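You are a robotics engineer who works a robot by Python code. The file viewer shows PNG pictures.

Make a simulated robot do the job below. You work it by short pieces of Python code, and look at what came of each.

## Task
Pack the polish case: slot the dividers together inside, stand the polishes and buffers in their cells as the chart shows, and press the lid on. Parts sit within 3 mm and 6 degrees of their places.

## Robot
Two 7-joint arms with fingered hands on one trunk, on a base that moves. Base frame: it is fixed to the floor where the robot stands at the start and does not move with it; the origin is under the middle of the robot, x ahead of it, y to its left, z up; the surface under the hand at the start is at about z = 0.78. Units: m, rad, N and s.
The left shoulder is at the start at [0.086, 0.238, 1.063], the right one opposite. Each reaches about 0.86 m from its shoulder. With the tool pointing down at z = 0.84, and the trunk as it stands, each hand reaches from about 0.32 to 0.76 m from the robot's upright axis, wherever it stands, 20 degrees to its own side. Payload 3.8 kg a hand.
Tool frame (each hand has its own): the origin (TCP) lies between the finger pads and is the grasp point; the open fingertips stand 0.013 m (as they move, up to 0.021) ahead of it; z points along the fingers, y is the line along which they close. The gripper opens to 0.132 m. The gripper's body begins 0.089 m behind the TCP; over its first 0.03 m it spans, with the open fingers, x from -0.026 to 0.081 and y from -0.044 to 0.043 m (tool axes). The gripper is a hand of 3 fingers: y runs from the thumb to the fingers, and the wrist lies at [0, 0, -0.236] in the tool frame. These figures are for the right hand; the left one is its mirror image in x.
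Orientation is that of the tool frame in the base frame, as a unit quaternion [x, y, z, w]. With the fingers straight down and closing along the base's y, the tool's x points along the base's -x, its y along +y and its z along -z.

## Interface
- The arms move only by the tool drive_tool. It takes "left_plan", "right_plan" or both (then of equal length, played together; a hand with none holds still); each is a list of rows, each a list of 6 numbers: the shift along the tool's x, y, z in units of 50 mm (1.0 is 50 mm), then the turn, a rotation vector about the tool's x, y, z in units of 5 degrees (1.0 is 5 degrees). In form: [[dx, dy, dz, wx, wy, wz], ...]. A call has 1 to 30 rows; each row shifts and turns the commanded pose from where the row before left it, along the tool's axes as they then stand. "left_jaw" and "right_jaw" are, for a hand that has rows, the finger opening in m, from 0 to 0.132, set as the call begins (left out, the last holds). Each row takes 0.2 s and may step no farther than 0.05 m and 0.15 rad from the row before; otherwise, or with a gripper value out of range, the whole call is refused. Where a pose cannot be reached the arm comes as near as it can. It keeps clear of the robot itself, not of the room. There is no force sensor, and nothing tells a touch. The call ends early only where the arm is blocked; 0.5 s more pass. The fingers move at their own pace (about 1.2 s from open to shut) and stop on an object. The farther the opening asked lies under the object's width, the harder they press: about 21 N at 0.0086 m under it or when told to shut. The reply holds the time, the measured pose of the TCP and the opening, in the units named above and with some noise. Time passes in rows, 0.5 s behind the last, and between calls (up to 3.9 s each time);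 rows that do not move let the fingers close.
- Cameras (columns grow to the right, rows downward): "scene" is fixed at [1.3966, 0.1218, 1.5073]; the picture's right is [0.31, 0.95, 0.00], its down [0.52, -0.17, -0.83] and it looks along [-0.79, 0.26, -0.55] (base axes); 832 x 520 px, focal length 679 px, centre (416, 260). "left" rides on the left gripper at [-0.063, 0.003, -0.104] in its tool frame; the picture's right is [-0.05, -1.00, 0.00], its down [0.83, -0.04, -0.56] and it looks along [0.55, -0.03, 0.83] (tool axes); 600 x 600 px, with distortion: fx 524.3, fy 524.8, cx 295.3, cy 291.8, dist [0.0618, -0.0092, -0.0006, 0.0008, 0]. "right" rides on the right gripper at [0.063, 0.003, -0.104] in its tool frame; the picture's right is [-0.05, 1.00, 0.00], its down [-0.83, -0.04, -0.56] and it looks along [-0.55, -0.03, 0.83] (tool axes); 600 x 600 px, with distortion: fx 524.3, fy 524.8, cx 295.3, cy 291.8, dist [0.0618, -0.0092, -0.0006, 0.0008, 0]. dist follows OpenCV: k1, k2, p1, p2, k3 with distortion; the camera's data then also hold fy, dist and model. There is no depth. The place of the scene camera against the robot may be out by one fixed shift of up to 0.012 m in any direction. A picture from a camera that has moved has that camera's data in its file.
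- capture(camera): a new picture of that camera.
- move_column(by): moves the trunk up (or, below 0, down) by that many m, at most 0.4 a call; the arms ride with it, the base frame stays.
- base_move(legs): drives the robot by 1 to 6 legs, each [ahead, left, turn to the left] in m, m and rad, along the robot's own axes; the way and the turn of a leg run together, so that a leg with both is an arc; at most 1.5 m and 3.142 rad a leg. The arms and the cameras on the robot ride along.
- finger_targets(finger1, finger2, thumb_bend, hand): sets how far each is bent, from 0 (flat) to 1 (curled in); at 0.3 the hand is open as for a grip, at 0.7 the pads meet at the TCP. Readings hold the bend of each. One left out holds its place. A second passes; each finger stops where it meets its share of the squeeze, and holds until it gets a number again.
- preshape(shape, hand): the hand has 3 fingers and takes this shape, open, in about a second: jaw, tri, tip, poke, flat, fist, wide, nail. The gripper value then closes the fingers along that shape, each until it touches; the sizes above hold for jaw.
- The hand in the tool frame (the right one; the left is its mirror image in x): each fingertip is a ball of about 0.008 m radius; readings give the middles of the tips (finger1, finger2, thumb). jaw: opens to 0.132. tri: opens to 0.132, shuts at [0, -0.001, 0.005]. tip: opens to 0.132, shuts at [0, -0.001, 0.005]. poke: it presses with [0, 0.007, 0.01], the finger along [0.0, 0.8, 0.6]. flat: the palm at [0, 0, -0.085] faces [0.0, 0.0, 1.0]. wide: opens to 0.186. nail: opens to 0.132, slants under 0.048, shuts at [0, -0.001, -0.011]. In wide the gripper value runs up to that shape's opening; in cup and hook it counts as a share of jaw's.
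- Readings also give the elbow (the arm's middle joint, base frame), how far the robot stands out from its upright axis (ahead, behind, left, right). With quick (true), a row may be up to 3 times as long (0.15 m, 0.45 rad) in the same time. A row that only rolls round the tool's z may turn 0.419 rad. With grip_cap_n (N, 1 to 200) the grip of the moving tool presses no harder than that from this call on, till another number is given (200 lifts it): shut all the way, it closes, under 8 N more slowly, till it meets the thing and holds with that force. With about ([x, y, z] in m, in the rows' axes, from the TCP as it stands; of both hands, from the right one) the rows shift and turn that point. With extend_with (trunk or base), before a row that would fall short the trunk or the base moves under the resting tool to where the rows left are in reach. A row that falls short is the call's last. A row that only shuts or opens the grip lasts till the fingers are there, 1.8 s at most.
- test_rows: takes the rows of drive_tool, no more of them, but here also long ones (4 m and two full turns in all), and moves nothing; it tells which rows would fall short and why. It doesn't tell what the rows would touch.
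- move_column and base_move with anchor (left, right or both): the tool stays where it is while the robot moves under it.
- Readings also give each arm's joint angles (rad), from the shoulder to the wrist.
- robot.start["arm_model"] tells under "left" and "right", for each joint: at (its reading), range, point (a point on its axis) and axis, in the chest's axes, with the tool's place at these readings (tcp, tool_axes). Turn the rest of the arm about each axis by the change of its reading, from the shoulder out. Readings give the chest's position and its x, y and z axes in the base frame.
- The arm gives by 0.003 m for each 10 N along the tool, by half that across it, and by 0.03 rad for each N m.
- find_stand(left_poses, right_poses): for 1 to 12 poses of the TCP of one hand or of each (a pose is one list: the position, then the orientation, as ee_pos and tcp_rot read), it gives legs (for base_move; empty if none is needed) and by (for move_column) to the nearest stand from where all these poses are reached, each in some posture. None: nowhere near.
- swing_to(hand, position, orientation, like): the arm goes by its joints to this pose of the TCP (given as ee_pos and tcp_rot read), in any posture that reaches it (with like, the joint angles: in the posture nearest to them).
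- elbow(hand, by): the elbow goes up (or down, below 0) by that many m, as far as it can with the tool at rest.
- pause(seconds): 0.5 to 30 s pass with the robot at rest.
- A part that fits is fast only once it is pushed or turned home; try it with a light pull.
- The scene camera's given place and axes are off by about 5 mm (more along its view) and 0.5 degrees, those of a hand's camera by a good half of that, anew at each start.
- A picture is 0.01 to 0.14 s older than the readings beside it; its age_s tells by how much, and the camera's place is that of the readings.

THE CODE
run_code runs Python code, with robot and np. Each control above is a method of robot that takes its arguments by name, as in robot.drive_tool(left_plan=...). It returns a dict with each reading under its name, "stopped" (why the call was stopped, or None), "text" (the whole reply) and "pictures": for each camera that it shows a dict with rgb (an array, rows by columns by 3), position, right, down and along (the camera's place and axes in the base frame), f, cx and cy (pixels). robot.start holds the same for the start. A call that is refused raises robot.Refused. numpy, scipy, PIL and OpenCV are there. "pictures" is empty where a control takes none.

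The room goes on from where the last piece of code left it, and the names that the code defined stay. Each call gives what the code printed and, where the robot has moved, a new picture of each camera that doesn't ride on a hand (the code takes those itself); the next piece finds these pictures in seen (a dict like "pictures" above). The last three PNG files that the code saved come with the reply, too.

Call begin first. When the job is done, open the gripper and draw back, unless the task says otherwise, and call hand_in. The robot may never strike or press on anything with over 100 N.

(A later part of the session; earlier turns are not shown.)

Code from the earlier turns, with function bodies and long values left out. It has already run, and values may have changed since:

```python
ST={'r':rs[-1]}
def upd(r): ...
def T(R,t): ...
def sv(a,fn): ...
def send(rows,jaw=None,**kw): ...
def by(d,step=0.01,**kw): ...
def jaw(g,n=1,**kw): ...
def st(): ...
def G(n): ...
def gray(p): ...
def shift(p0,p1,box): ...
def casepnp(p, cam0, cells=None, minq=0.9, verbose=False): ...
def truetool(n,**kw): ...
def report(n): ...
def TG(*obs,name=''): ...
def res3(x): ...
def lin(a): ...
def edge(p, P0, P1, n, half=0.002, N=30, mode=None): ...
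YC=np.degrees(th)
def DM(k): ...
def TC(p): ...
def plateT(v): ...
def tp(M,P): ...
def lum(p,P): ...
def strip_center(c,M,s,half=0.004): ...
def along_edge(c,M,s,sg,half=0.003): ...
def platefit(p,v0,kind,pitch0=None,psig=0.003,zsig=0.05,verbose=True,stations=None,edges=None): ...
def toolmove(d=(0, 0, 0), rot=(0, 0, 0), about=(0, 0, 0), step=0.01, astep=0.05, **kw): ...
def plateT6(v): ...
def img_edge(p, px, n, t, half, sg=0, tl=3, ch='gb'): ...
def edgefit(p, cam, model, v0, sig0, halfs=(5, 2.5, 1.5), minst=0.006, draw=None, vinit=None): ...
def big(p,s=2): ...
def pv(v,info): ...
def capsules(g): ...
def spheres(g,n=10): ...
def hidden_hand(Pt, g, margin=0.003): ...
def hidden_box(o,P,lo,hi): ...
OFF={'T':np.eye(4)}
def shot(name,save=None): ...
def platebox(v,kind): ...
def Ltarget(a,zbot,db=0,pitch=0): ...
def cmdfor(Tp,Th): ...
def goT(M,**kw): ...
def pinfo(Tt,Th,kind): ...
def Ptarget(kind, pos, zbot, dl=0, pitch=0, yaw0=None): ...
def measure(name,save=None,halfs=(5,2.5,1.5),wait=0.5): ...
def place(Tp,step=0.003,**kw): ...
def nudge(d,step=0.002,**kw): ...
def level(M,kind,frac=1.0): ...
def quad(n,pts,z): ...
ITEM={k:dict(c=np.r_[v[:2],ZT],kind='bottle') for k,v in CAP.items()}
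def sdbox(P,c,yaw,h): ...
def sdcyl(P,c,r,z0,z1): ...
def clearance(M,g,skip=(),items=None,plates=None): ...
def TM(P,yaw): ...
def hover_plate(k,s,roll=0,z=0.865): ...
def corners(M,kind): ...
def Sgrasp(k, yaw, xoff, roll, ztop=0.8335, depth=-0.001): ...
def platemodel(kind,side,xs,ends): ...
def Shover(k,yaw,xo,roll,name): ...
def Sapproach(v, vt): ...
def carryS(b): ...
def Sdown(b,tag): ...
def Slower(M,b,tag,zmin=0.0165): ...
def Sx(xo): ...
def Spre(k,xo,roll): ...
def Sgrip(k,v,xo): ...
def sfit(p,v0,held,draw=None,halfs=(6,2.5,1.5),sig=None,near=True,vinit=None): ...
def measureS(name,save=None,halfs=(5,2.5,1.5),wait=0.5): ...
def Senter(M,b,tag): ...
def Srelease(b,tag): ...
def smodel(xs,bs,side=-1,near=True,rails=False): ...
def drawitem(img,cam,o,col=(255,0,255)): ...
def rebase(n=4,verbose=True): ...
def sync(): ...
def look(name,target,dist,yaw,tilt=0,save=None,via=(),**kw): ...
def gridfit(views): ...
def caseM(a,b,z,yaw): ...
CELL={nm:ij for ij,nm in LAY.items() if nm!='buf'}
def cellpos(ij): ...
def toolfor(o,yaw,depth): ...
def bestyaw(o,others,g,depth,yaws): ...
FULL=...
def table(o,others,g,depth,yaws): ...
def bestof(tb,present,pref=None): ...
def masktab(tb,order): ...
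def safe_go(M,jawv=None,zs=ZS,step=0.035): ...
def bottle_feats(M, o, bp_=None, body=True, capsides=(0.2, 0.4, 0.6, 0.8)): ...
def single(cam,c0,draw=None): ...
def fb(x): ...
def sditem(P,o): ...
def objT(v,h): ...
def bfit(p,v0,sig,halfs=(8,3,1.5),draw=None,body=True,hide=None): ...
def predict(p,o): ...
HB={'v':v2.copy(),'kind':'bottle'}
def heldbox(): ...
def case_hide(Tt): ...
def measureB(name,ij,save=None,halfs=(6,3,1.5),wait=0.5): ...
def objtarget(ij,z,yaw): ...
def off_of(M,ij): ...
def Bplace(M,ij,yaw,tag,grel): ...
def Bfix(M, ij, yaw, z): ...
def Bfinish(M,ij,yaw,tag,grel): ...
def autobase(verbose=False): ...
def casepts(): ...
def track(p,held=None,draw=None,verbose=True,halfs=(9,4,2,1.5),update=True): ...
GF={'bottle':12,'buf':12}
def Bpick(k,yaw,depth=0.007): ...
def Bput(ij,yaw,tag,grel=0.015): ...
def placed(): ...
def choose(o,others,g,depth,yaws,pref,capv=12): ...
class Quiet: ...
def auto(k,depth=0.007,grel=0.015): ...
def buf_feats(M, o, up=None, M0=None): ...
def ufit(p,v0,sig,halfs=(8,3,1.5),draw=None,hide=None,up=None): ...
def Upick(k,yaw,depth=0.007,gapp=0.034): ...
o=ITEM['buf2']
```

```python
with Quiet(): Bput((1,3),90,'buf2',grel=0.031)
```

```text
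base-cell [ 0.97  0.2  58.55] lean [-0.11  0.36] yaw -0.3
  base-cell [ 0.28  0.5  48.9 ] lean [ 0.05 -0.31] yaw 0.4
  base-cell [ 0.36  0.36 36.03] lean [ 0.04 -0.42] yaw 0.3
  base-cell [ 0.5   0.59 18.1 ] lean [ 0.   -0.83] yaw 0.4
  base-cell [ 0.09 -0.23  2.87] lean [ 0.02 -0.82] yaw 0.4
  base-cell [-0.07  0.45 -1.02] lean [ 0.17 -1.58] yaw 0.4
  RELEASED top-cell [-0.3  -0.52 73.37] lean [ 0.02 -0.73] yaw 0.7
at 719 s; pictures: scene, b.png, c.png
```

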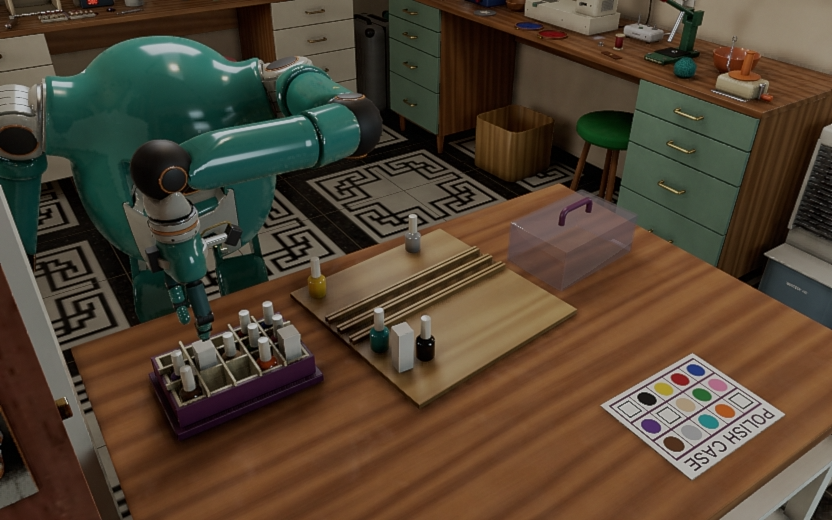

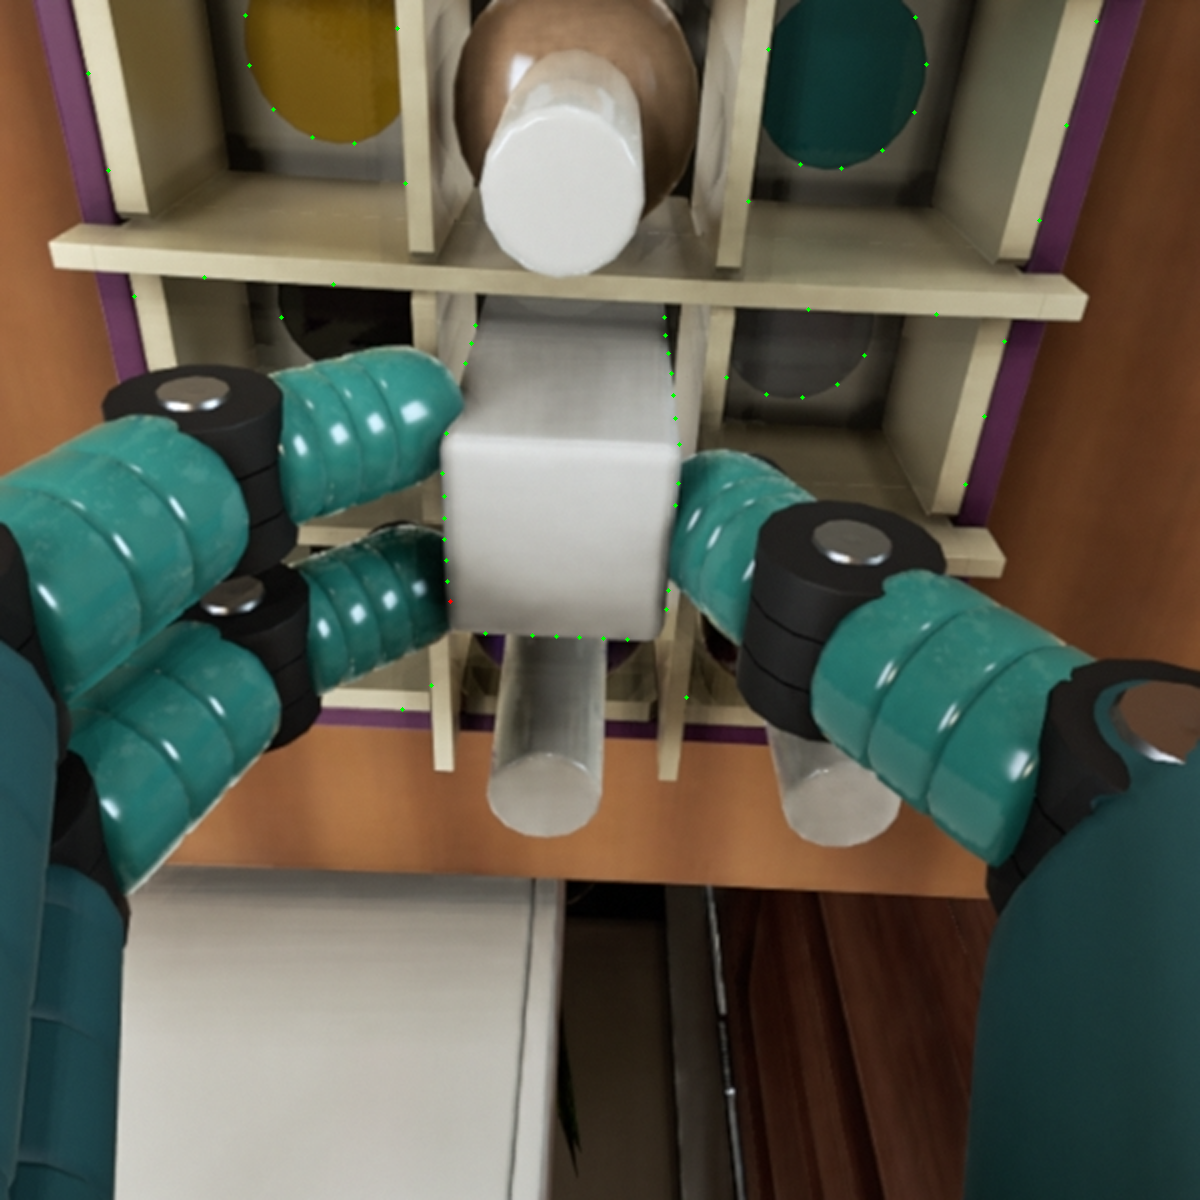

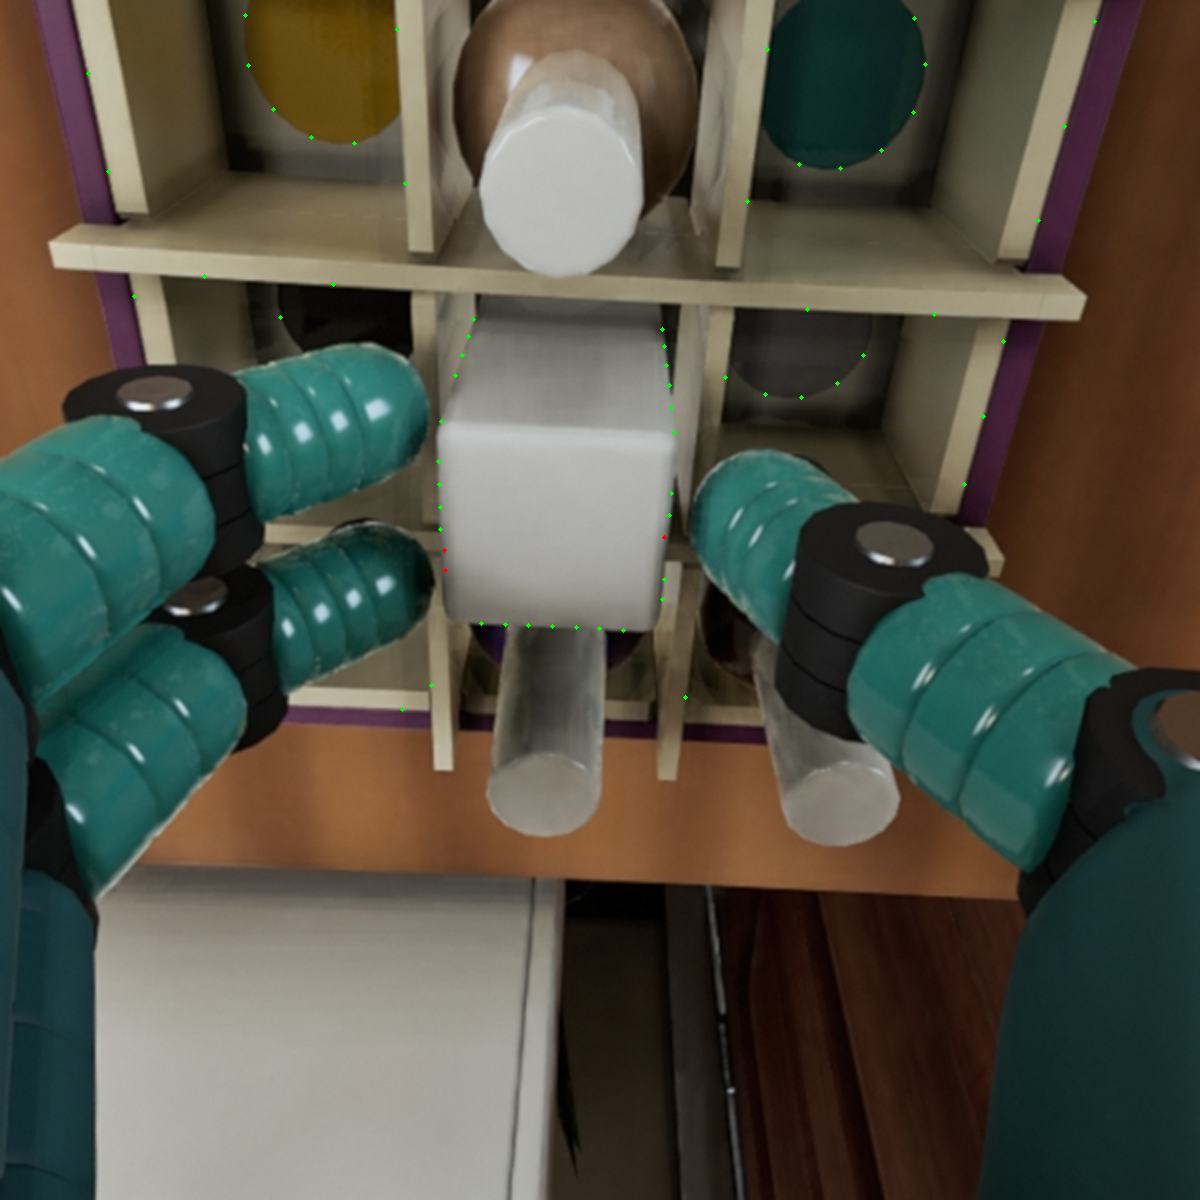

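```python
for k in ('grey','teal'):
    print(k,[(round(y-YC),a,b) for a,y,b in bestyaw(FULL[k],placed(),0.015,0.007,YC+np.arange(-75,166,15))])
auto('grey', depth=0.007, grel=0.015)
```

```text
grey [(-75, -5.1, 'buf13'), (-60, -3.1, 'buf13'), (-45, 1.3, 'buf13'), (-30, 4.6, 'brown'), (-15, -0.5, 'brown'), (0, -2.6, 'brown'), (15, -0.5, 'brown'), (30, -2.8, 'buf13'), (45, -4.6, 'buf13'), (60, -5.0, 'buf13'), (75, -4.3, 'buf13'), (90, -2.6, 'buf13'), (105, -4.3, 'buf13'), (120, -5.0, 'buf13'), (135, -4.6, 'buf13'), (150, -2.8, 'buf13'), (165, -0.9, 'brown')]
teal [(-75, -0.5, 'beige'), (-60, 4.6, 'beige'), (-45, 0.2, 'orange'), (-30, -2.2, 'orange'), (-15, -0.9, 'orange'), (0, 3.4, 'orange'), (15, -0.9, 'orange'), (30, -2.2, 'orange'), (45, 0.2, 'beige'), (60, -2.2, 'beige'), (75, -0.9, 'beige'), (90, 3.4, 'beige'), (105, -0.9, 'beige'), (120, -2.2, 'beige'), (135, 0.2, 'beige'), (150, 4.2, 'buf13'), (165, -0.5, 'orange')]
grey pick (198.5, 95.0, 'yellow') place (5.3, -19.228229093441314, 'buf13')
clear [(np.float64(197.8), 'yellow'), (np.float64(243.3), 'teal')]
gap 0.0063
  base-cell [ 1.25  0.28 58.53] lean [-0.1   0.21] yaw -35.3
  base-cell [ 0.8  -0.38 49.06] lean [-0.23  0.08] yaw -34.8
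  base-cell [-1.04 -0.22 36.72] lean [0.07 0.03] yaw -34.8
  base-cell [-0.55  0.37 17.81] lean [0.35 0.07] yaw -34.8
  base-cell [0.1  0.86 3.03] lean [ 0.09 -0.23] yaw -34.8
  base-cell [-0.12  0.06 -0.9 ] lean [-0.03  0.  ] yaw -34.8
  RELEASED top-cell [-0.43  0.36 75.55] lean [-0.3   0.22] yaw -34.8
at 745 s; pictures: scene, a.png, b.png, c.png
```

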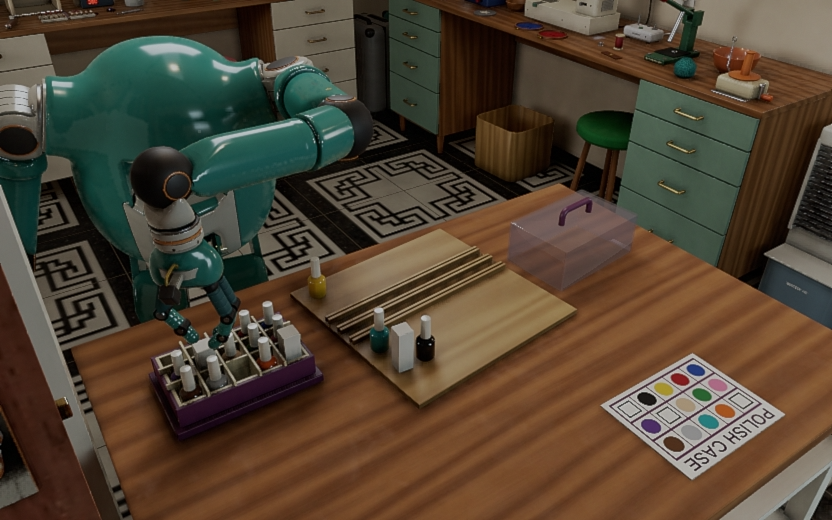

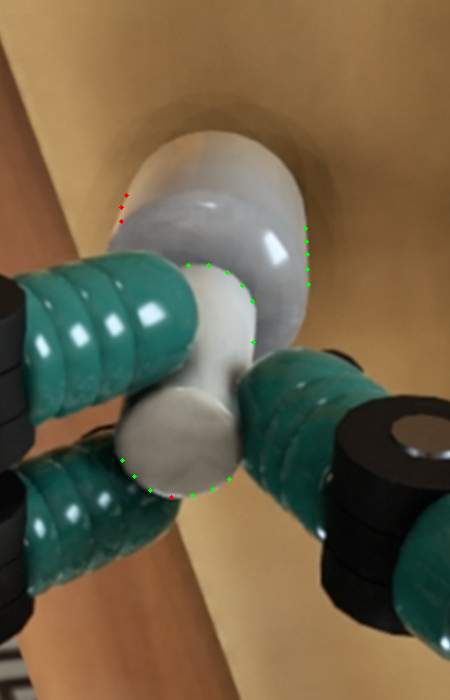

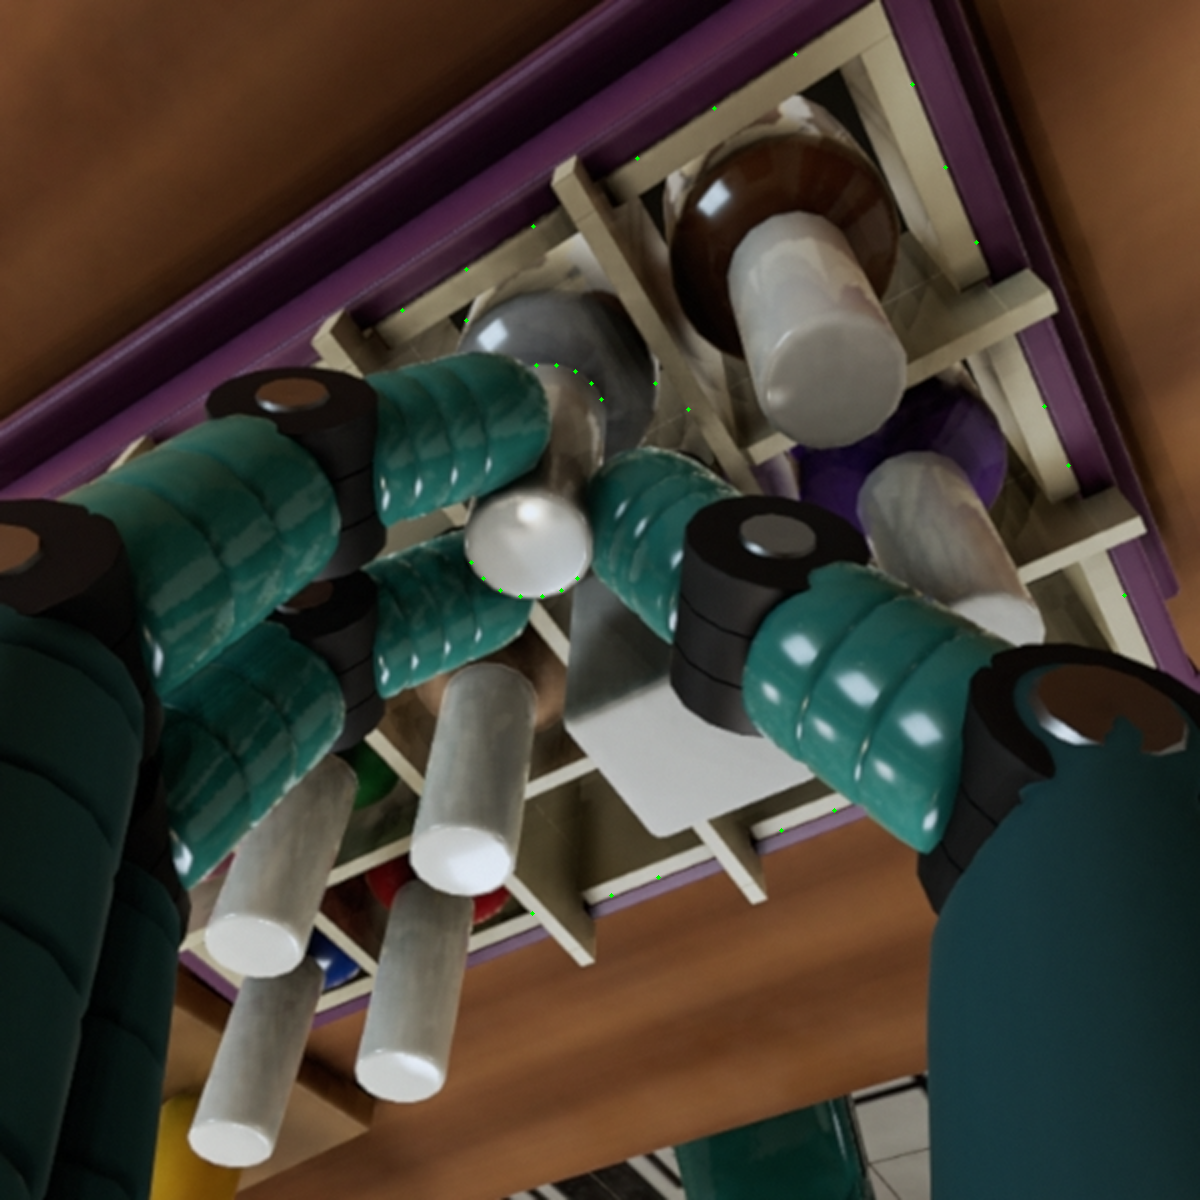

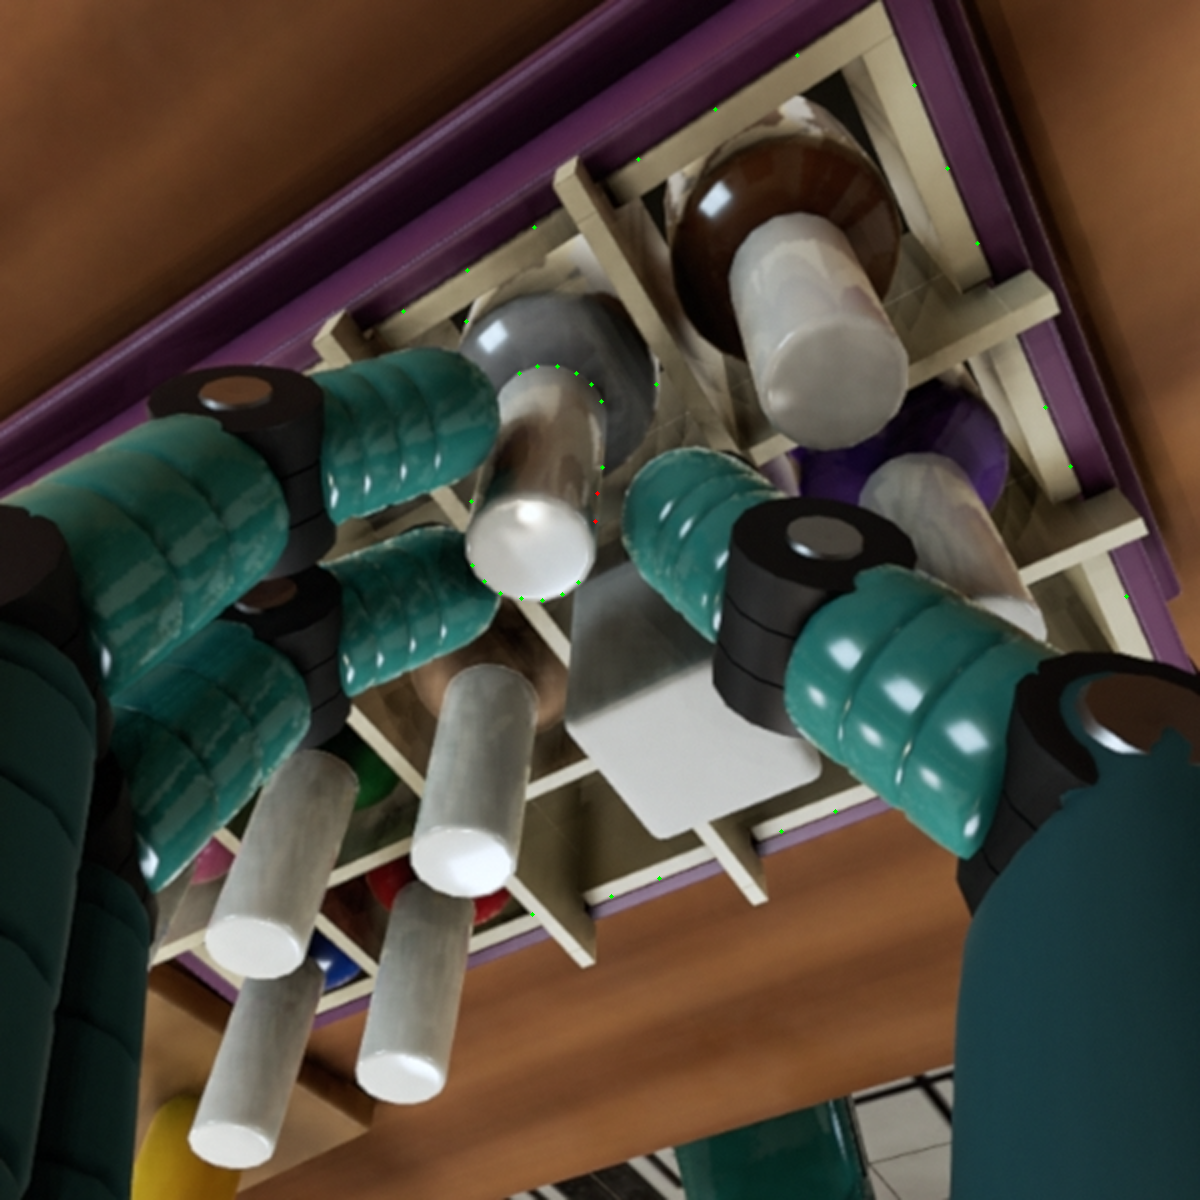

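```python
for d_,g_ in ((0.007,0.015),(0.0055,0.013)):
    r_=bestyaw(FULL['teal'],placed(),g_,d_,YC+np.arange(-85,176,5));print('teal',d_,[(round(y-YC),a,b) for a,y,b in r_ if a>1])
r_=bestyaw(ITEM['teal'],{a:b for a,b in ITEM.items() if a!='teal'},0.018,0.007,np.arange(-50,181,15));print(r_)
pl=placed();pl['teal']=FULL['teal']
for y in (-90,0,90,180): print(y,clearance(toolfor(FULL['buf04'],YC+y,0.007),0.031,items=pl,plates={})[:3])
for order in (['buf04','black','yellow'],['buf04','yellow','black'],['black','buf04','yellow'],['black','yellow','buf04']):
    pl=placed();pl['teal']=FULL['teal'];out=[]
    for k in order:
        if k=='buf04': r_=bestyaw(FULL[k],pl,0.029,0.0055,YC+np.array([-90,0,90,180]))
        else: r_=bestyaw(FULL[k],pl,0.013,0.0055,YC+np.arange(-90,181,5))
        r_=sorted(r_)[::-1][:3];out.append((k,[(a,round(y-YC),b) for a,y,b in r_]));pl[k]=FULL[k]
    print(out)
```

```text
teal 0.007 [(-65, 2.7, 'beige'), (-60, 4.6, 'beige'), (-55, 3.2, 'orange'), (-50, 1.6, 'orange'), (85, 1.7, 'beige'), (90, 3.4, 'beige'), (95, 1.7, 'beige')]
teal 0.0055 [(-70, 2.1, 'beige'), (-65, 3.6, 'beige'), (-60, 5.1, 'orange'), (-55, 3.6, 'orange'), (-50, 2.2, 'orange'), (-45, 1.1, 'orange'), (45, 1.1, 'beige'), (80, 1.8, 'beige'), (85, 3.2, 'beige'), (90, 4.8, 'beige'), (95, 3.2, 'beige'), (100, 1.8, 'beige'), (135, 1.1, 'beige')]
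[(4.7, -50.0, 'buf3'), (6.7, -35.0, 'buf3'), (10.5, -20.0, 'buf3'), (15.5, -5.0, 'buf3'), (20.5, 10.0, 'buf3'), (24.7, 25.0, 'buf3'), (26.1, 40.0, 'buf3'), (19.7, 55.0, 'buf3'), (13.0, 70.0, 'buf3'), (7.1, 85.0, 'buf3'), (4.3, 100.0, 'buf3'), (5.7, 115.0, 'buf3'), (8.8, 130.0, 'buf3'), (13.6, 145.0, 'buf3'), (19.7, 160.0, 'buf3'), (26.7, 175.0, 'buf3')]
-90 [(np.float64(-2.7), 'purple'), (np.float64(4.8), 'buf13'), (np.float64(22.6), 'brown')]
0 [(np.float64(4.8), 'buf13'), (np.float64(19.6), 'purple'), (np.float64(28.7), 'beige')]
90 [(np.float64(-6.2), 'purple'), (np.float64(16.8), 'buf13'), (np.float64(24.6), 'brown')]
180 [(np.float64(16.8), 'buf13'), (np.float64(19.6), 'purple'), (np.float64(38.8), 'beige')]
[('buf04', [(16.9, 180, 'buf13'), (4.9, 0, 'buf13'), (-1.7, -90, 'purple')]), ('black', [(2.1, 45, 'buf04'), (0.5, 50, 'buf13'), (0.5, 40, 'buf04')]), ('yellow', [(5.1, 120, 'black'), (5.1, 60, 'red'), (4.8, -90, 'beige')])]
[('buf04', [(16.9, 180, 'buf13'), (4.9, 0, 'buf13'), (-1.7, -90, 'purple')]), ('yellow', [(11.3, 135, 'beige'), (9.3, 140, 'red'), (9.3, 130, 'beige')]), ('black', [(1.1, 45, 'yellow'), (0.5, 50, 'buf13'), (0.1, 40, 'yellow')])]
[('black', [(10.0, 160, 'buf13'), (10.0, 20, 'buf13'), (9.4, 155, 'buf13')]), ('buf04', [(-1.7, 0, 'black'), (-1.7, -90, 'purple'), (-4.8, 180, 'black')]), ('yellow', [(5.1, 120, 'black'), (5.1, 60, 'red'), (4.8, -90, 'beige')])]
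[('black', [(10.0, 160, 'buf13'), (10.0, 20, 'buf13'), (9.4, 155, 'buf13')]), ('yellow', [(5.1, 120, 'black'), (5.1, 60, 'red'), (4.8, -90, 'beige')]), ('buf04', [(-1.7, 0, 'black'), (-1.7, -90, 'purple'), (-4.8, 180, 'black')])]
at 745 s; pictures: none, as the robot has not moved
```

```python
with Quiet():
    Bpick('teal',35,0.0062);Bput(CELL['teal'],-60,'teal',0.014)
```

```text
clear [(np.float64(29.4), 'buf3'), (np.float64(43.1), 'black')]
gap 0.0063
  base-cell [ 0.39 -0.17 58.26] lean [0.48 0.47] yaw 29.9
  base-cell [-0.75 -0.07 49.4 ] lean [0.34 0.07] yaw 29.9
  base-cell [ 0.13  0.26 35.76] lean [-0.43 -0.26] yaw 29.9
  base-cell [ 0.4   0.6  18.55] lean [-0.39 -0.41] yaw 29.9
  base-cell [0.64 0.74 2.8 ] lean [-0.41 -0.5 ] yaw 29.9
  base-cell [ 0.19  0.18 -0.72] lean [-0.37 -0.58] yaw 30.0
  RELEASED top-cell [ 0.56 -0.03 76.24] lean [-0.07  0.15] yaw 30.0
at 768 s; pictures: scene, a.png, b.png, c.png
```

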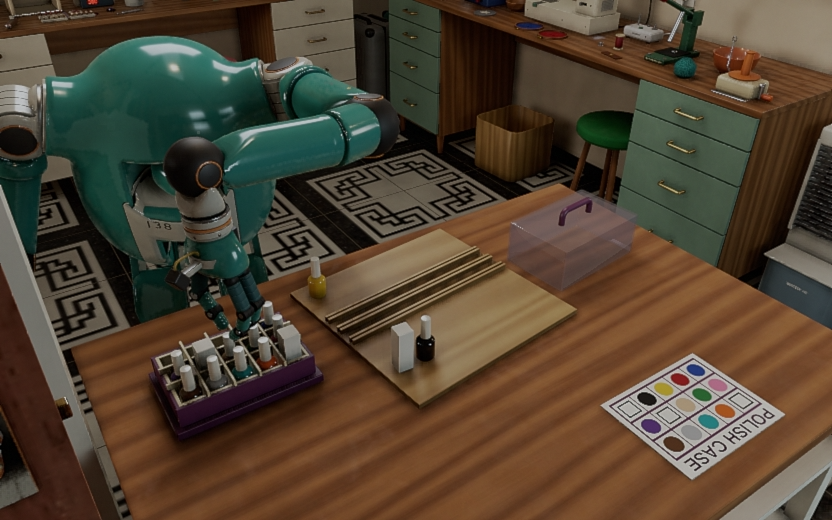

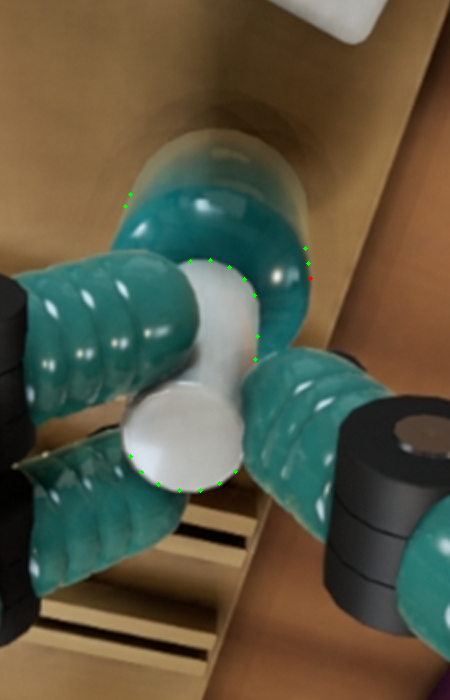

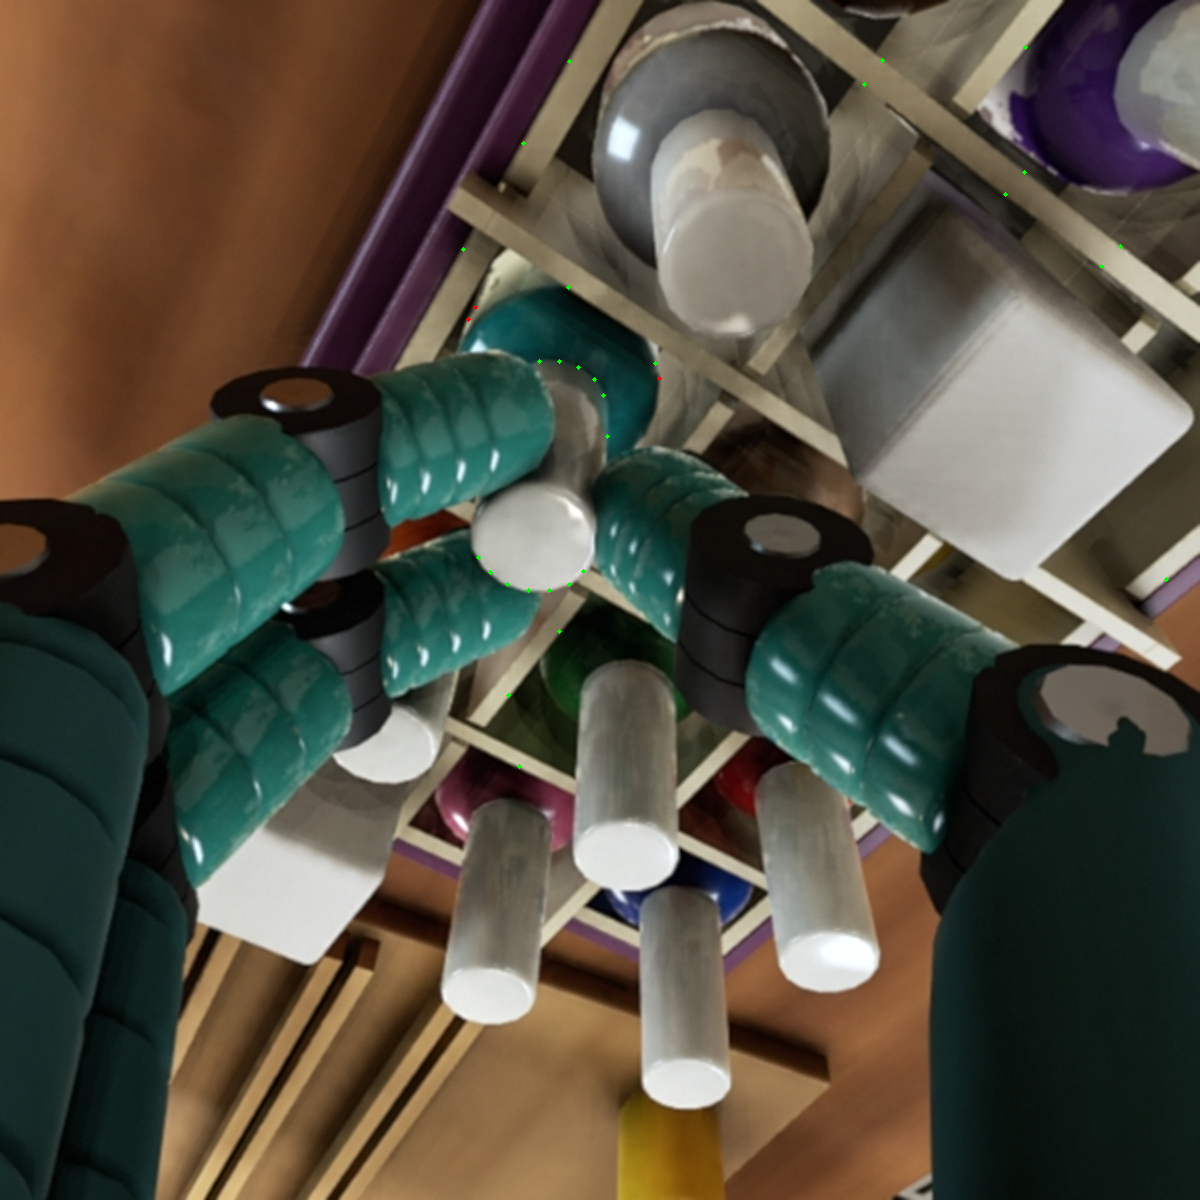

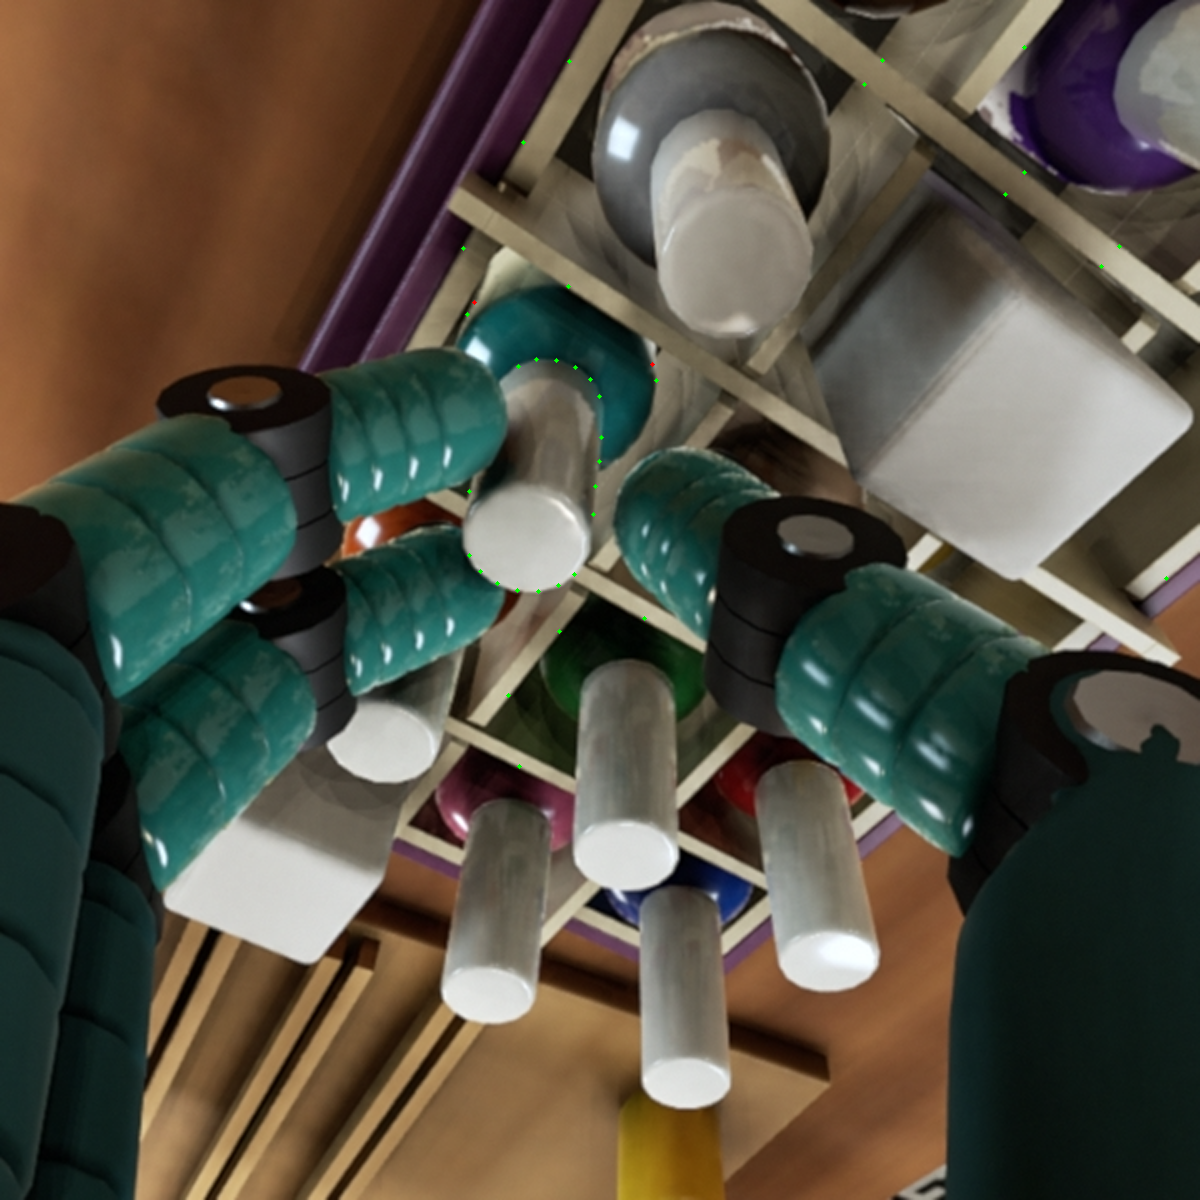

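```python
o=ITEM['buf3']
for y in (3,93,183): print(y,clearance(toolfor(o,y,0.007),0.034,['buf3'],plates={})[:2])
print(np.round(ST['r']['left_joint angles'],2),[np.round(j['range'],2) for j in robot.start['arm_model']['left']['joints']] if 'joints' in robot.start['arm_model']['left'] else robot.start['arm_model']['left'].keys())
autobase()
safe_go(T(np.eye(3),[0,0,0.04])@toolfor(o,93,0.007),0.06,zs=0.925);upd(robot.pause(seconds=0.5))
p=shot('buf3_h0');img=big(p);cam=dict(TC(p))
v0=predict(p,o);v,info=ufit(p,v0,[0.004,0.004,0.001,0.004,0.004,0.2],draw=img,halfs=(14,6,3,1.5));sv(img,'a.png')
print(np.round(ST['r']['left_joint angles'],2))
```

```text
3 [(np.float64(-5.0), 'black'), (np.float64(213.5), 'yellow')]
93 [(np.float64(20.6), 'black'), (np.float64(172.3), 'yellow')]
183 [(np.float64(-0.3), 'black'), (np.float64(201.0), 'yellow')]
[ 2.07  0.77 -1.24  1.42 -1.5   1.7  -1.23] dict_keys(['at', 'range', 'point', 'axis', 'slides', 'tcp', 'tool_axes'])
top [-1.99 -0.41 37.99] tilt/yaw [-0.05  0.61 -8.67] base [ -1.19  -0.35 112.99] n 50 / 50 med 0.11 out 0 sd [0.12 0.03 0.22 0.06 0.08 0.21]
[ 1.95  1.28 -1.29  1.46 -1.43  1.62  0.68]
at 774 s; pictures: scene, a.png
```

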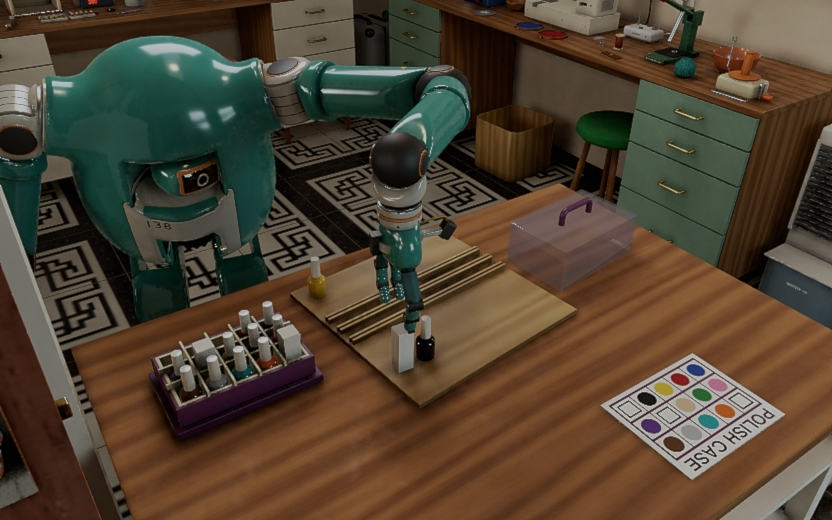

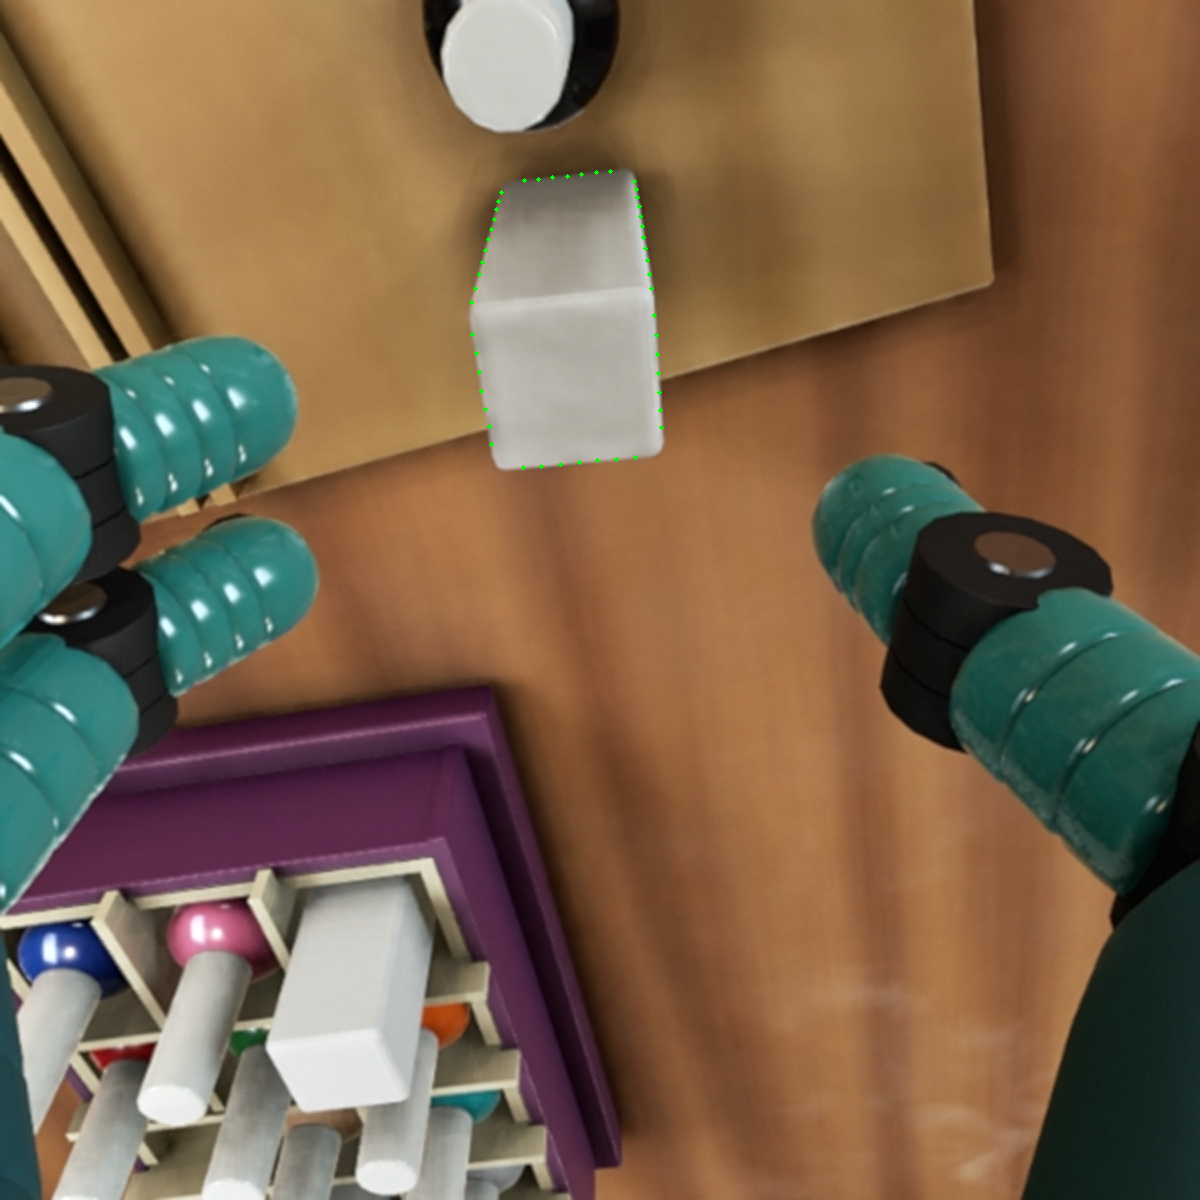

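```python
print(robot.start['arm_model']['left']['range'])
o['c'][:2]=tp(p['cmd'],v[:3])[:2];o['yaw']=93-np.degrees(v[5])-90;print(o)
Upick('buf3',o['yaw']+90)
print(np.round(ST['r']['left_joint angles'],2))
```

```text
[[-1.15192, 2.96706], [-0.40143, 2.56563], [-2.56563, 2.56563], [0.03491, 2.51327], [-2.86234, 2.86234], [-2.00713, 2.00713], [-3.00197, 3.00197]]
{'c': array([0.6313, 0.345 , 0.7895]), 'kind': 'buf', 'yaw': np.float64(11.671727463654278)}
top [ 0.96  0.07 33.2 ] tilt/yaw [-0.24  0.55  0.38] base [  1.68   0.38 108.19] n 50 / 50 med 0.14 out 2 sd [0.12 0.03 0.21 0.07 0.08 0.22]
clear [(np.float64(23.4), 'black'), (np.float64(172.7), 'yellow')]
top [-0.25  0.78 13.21] tilt/yaw [-0.12  0.64 -0.27] base [ 0.59  0.94 88.21] n 48 / 50 med 0.14 out 1 sd [0.12 0.03 0.17 0.06 0.08 0.22]
top [-0.24 -0.32 -2.1 ] tilt/yaw [-0.11  0.69 -0.22] base [ 0.66 -0.18 72.9 ] n 48 / 50 med 0.16 out 1 sd [0.11 0.03 0.14 0.06 0.08 0.2 ]
gap 0.0223
top [-0.46  0.53 -2.8 ] tilt/yaw [ 1.72  0.8  -0.13] base [ 0.59 -1.72 72.16] n 43 / 48 med 0.13 out 1 sd [0.12 0.03 0.15 0.06 0.08 0.21]
[ 1.93  1.28 -1.32  1.48 -1.43  1.57  0.83]
at 781 s; pictures: scene, a.png
```

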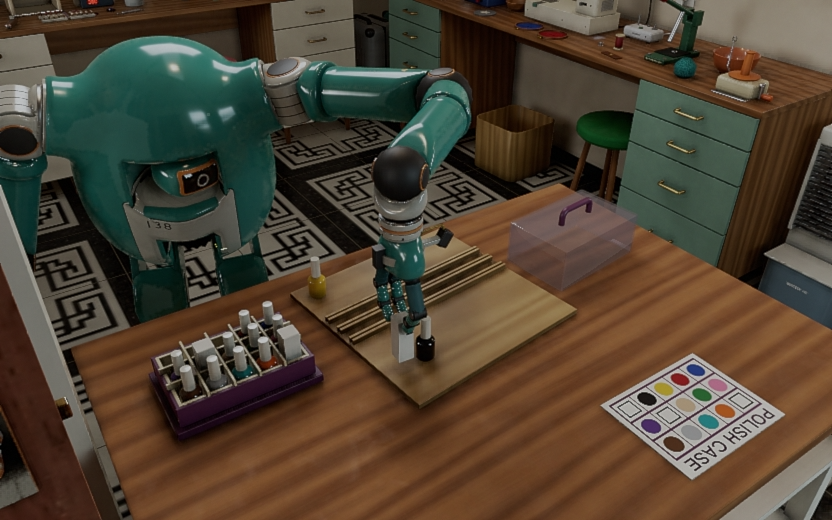

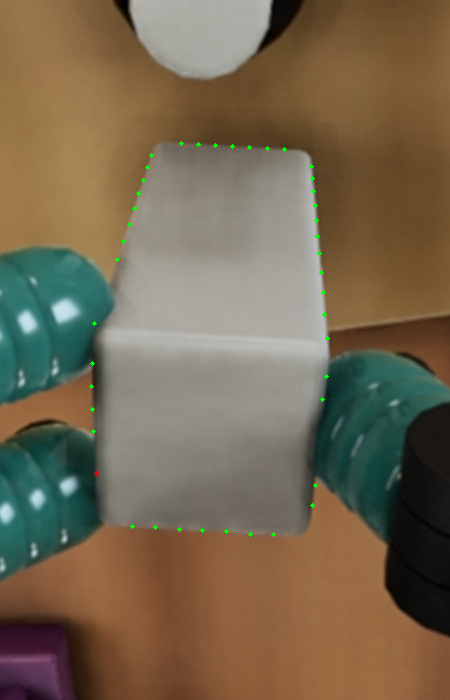

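```python
OFF['T']=np.eye(4);ij=(0,4)
safe_go(objtarget(ij,0.058,0));sync()
M=measureB('buf3_p0',ij,halfs=(8,4,1.5),save='a.png')
```

```text
track d [-0.6  0.9  0. ] [-0. -1.  0.] n 23 / 27 med 0.06 out 0 sd [0.29 0.25 0.3 ]
top [-0.32 -0.19 -2.68] tilt/yaw [0.24 1.08 0.09] base [ 1.09 -0.5  72.31] n 36 / 48 med 0.15 out 3 sd [0.13 0.04 0.16 0.07 0.09 0.25]
  base-cell [-1.72  1.62 58.74] lean [ 0.17 -1.16] yaw -0.3
at 786 s; pictures: scene, a.png
```

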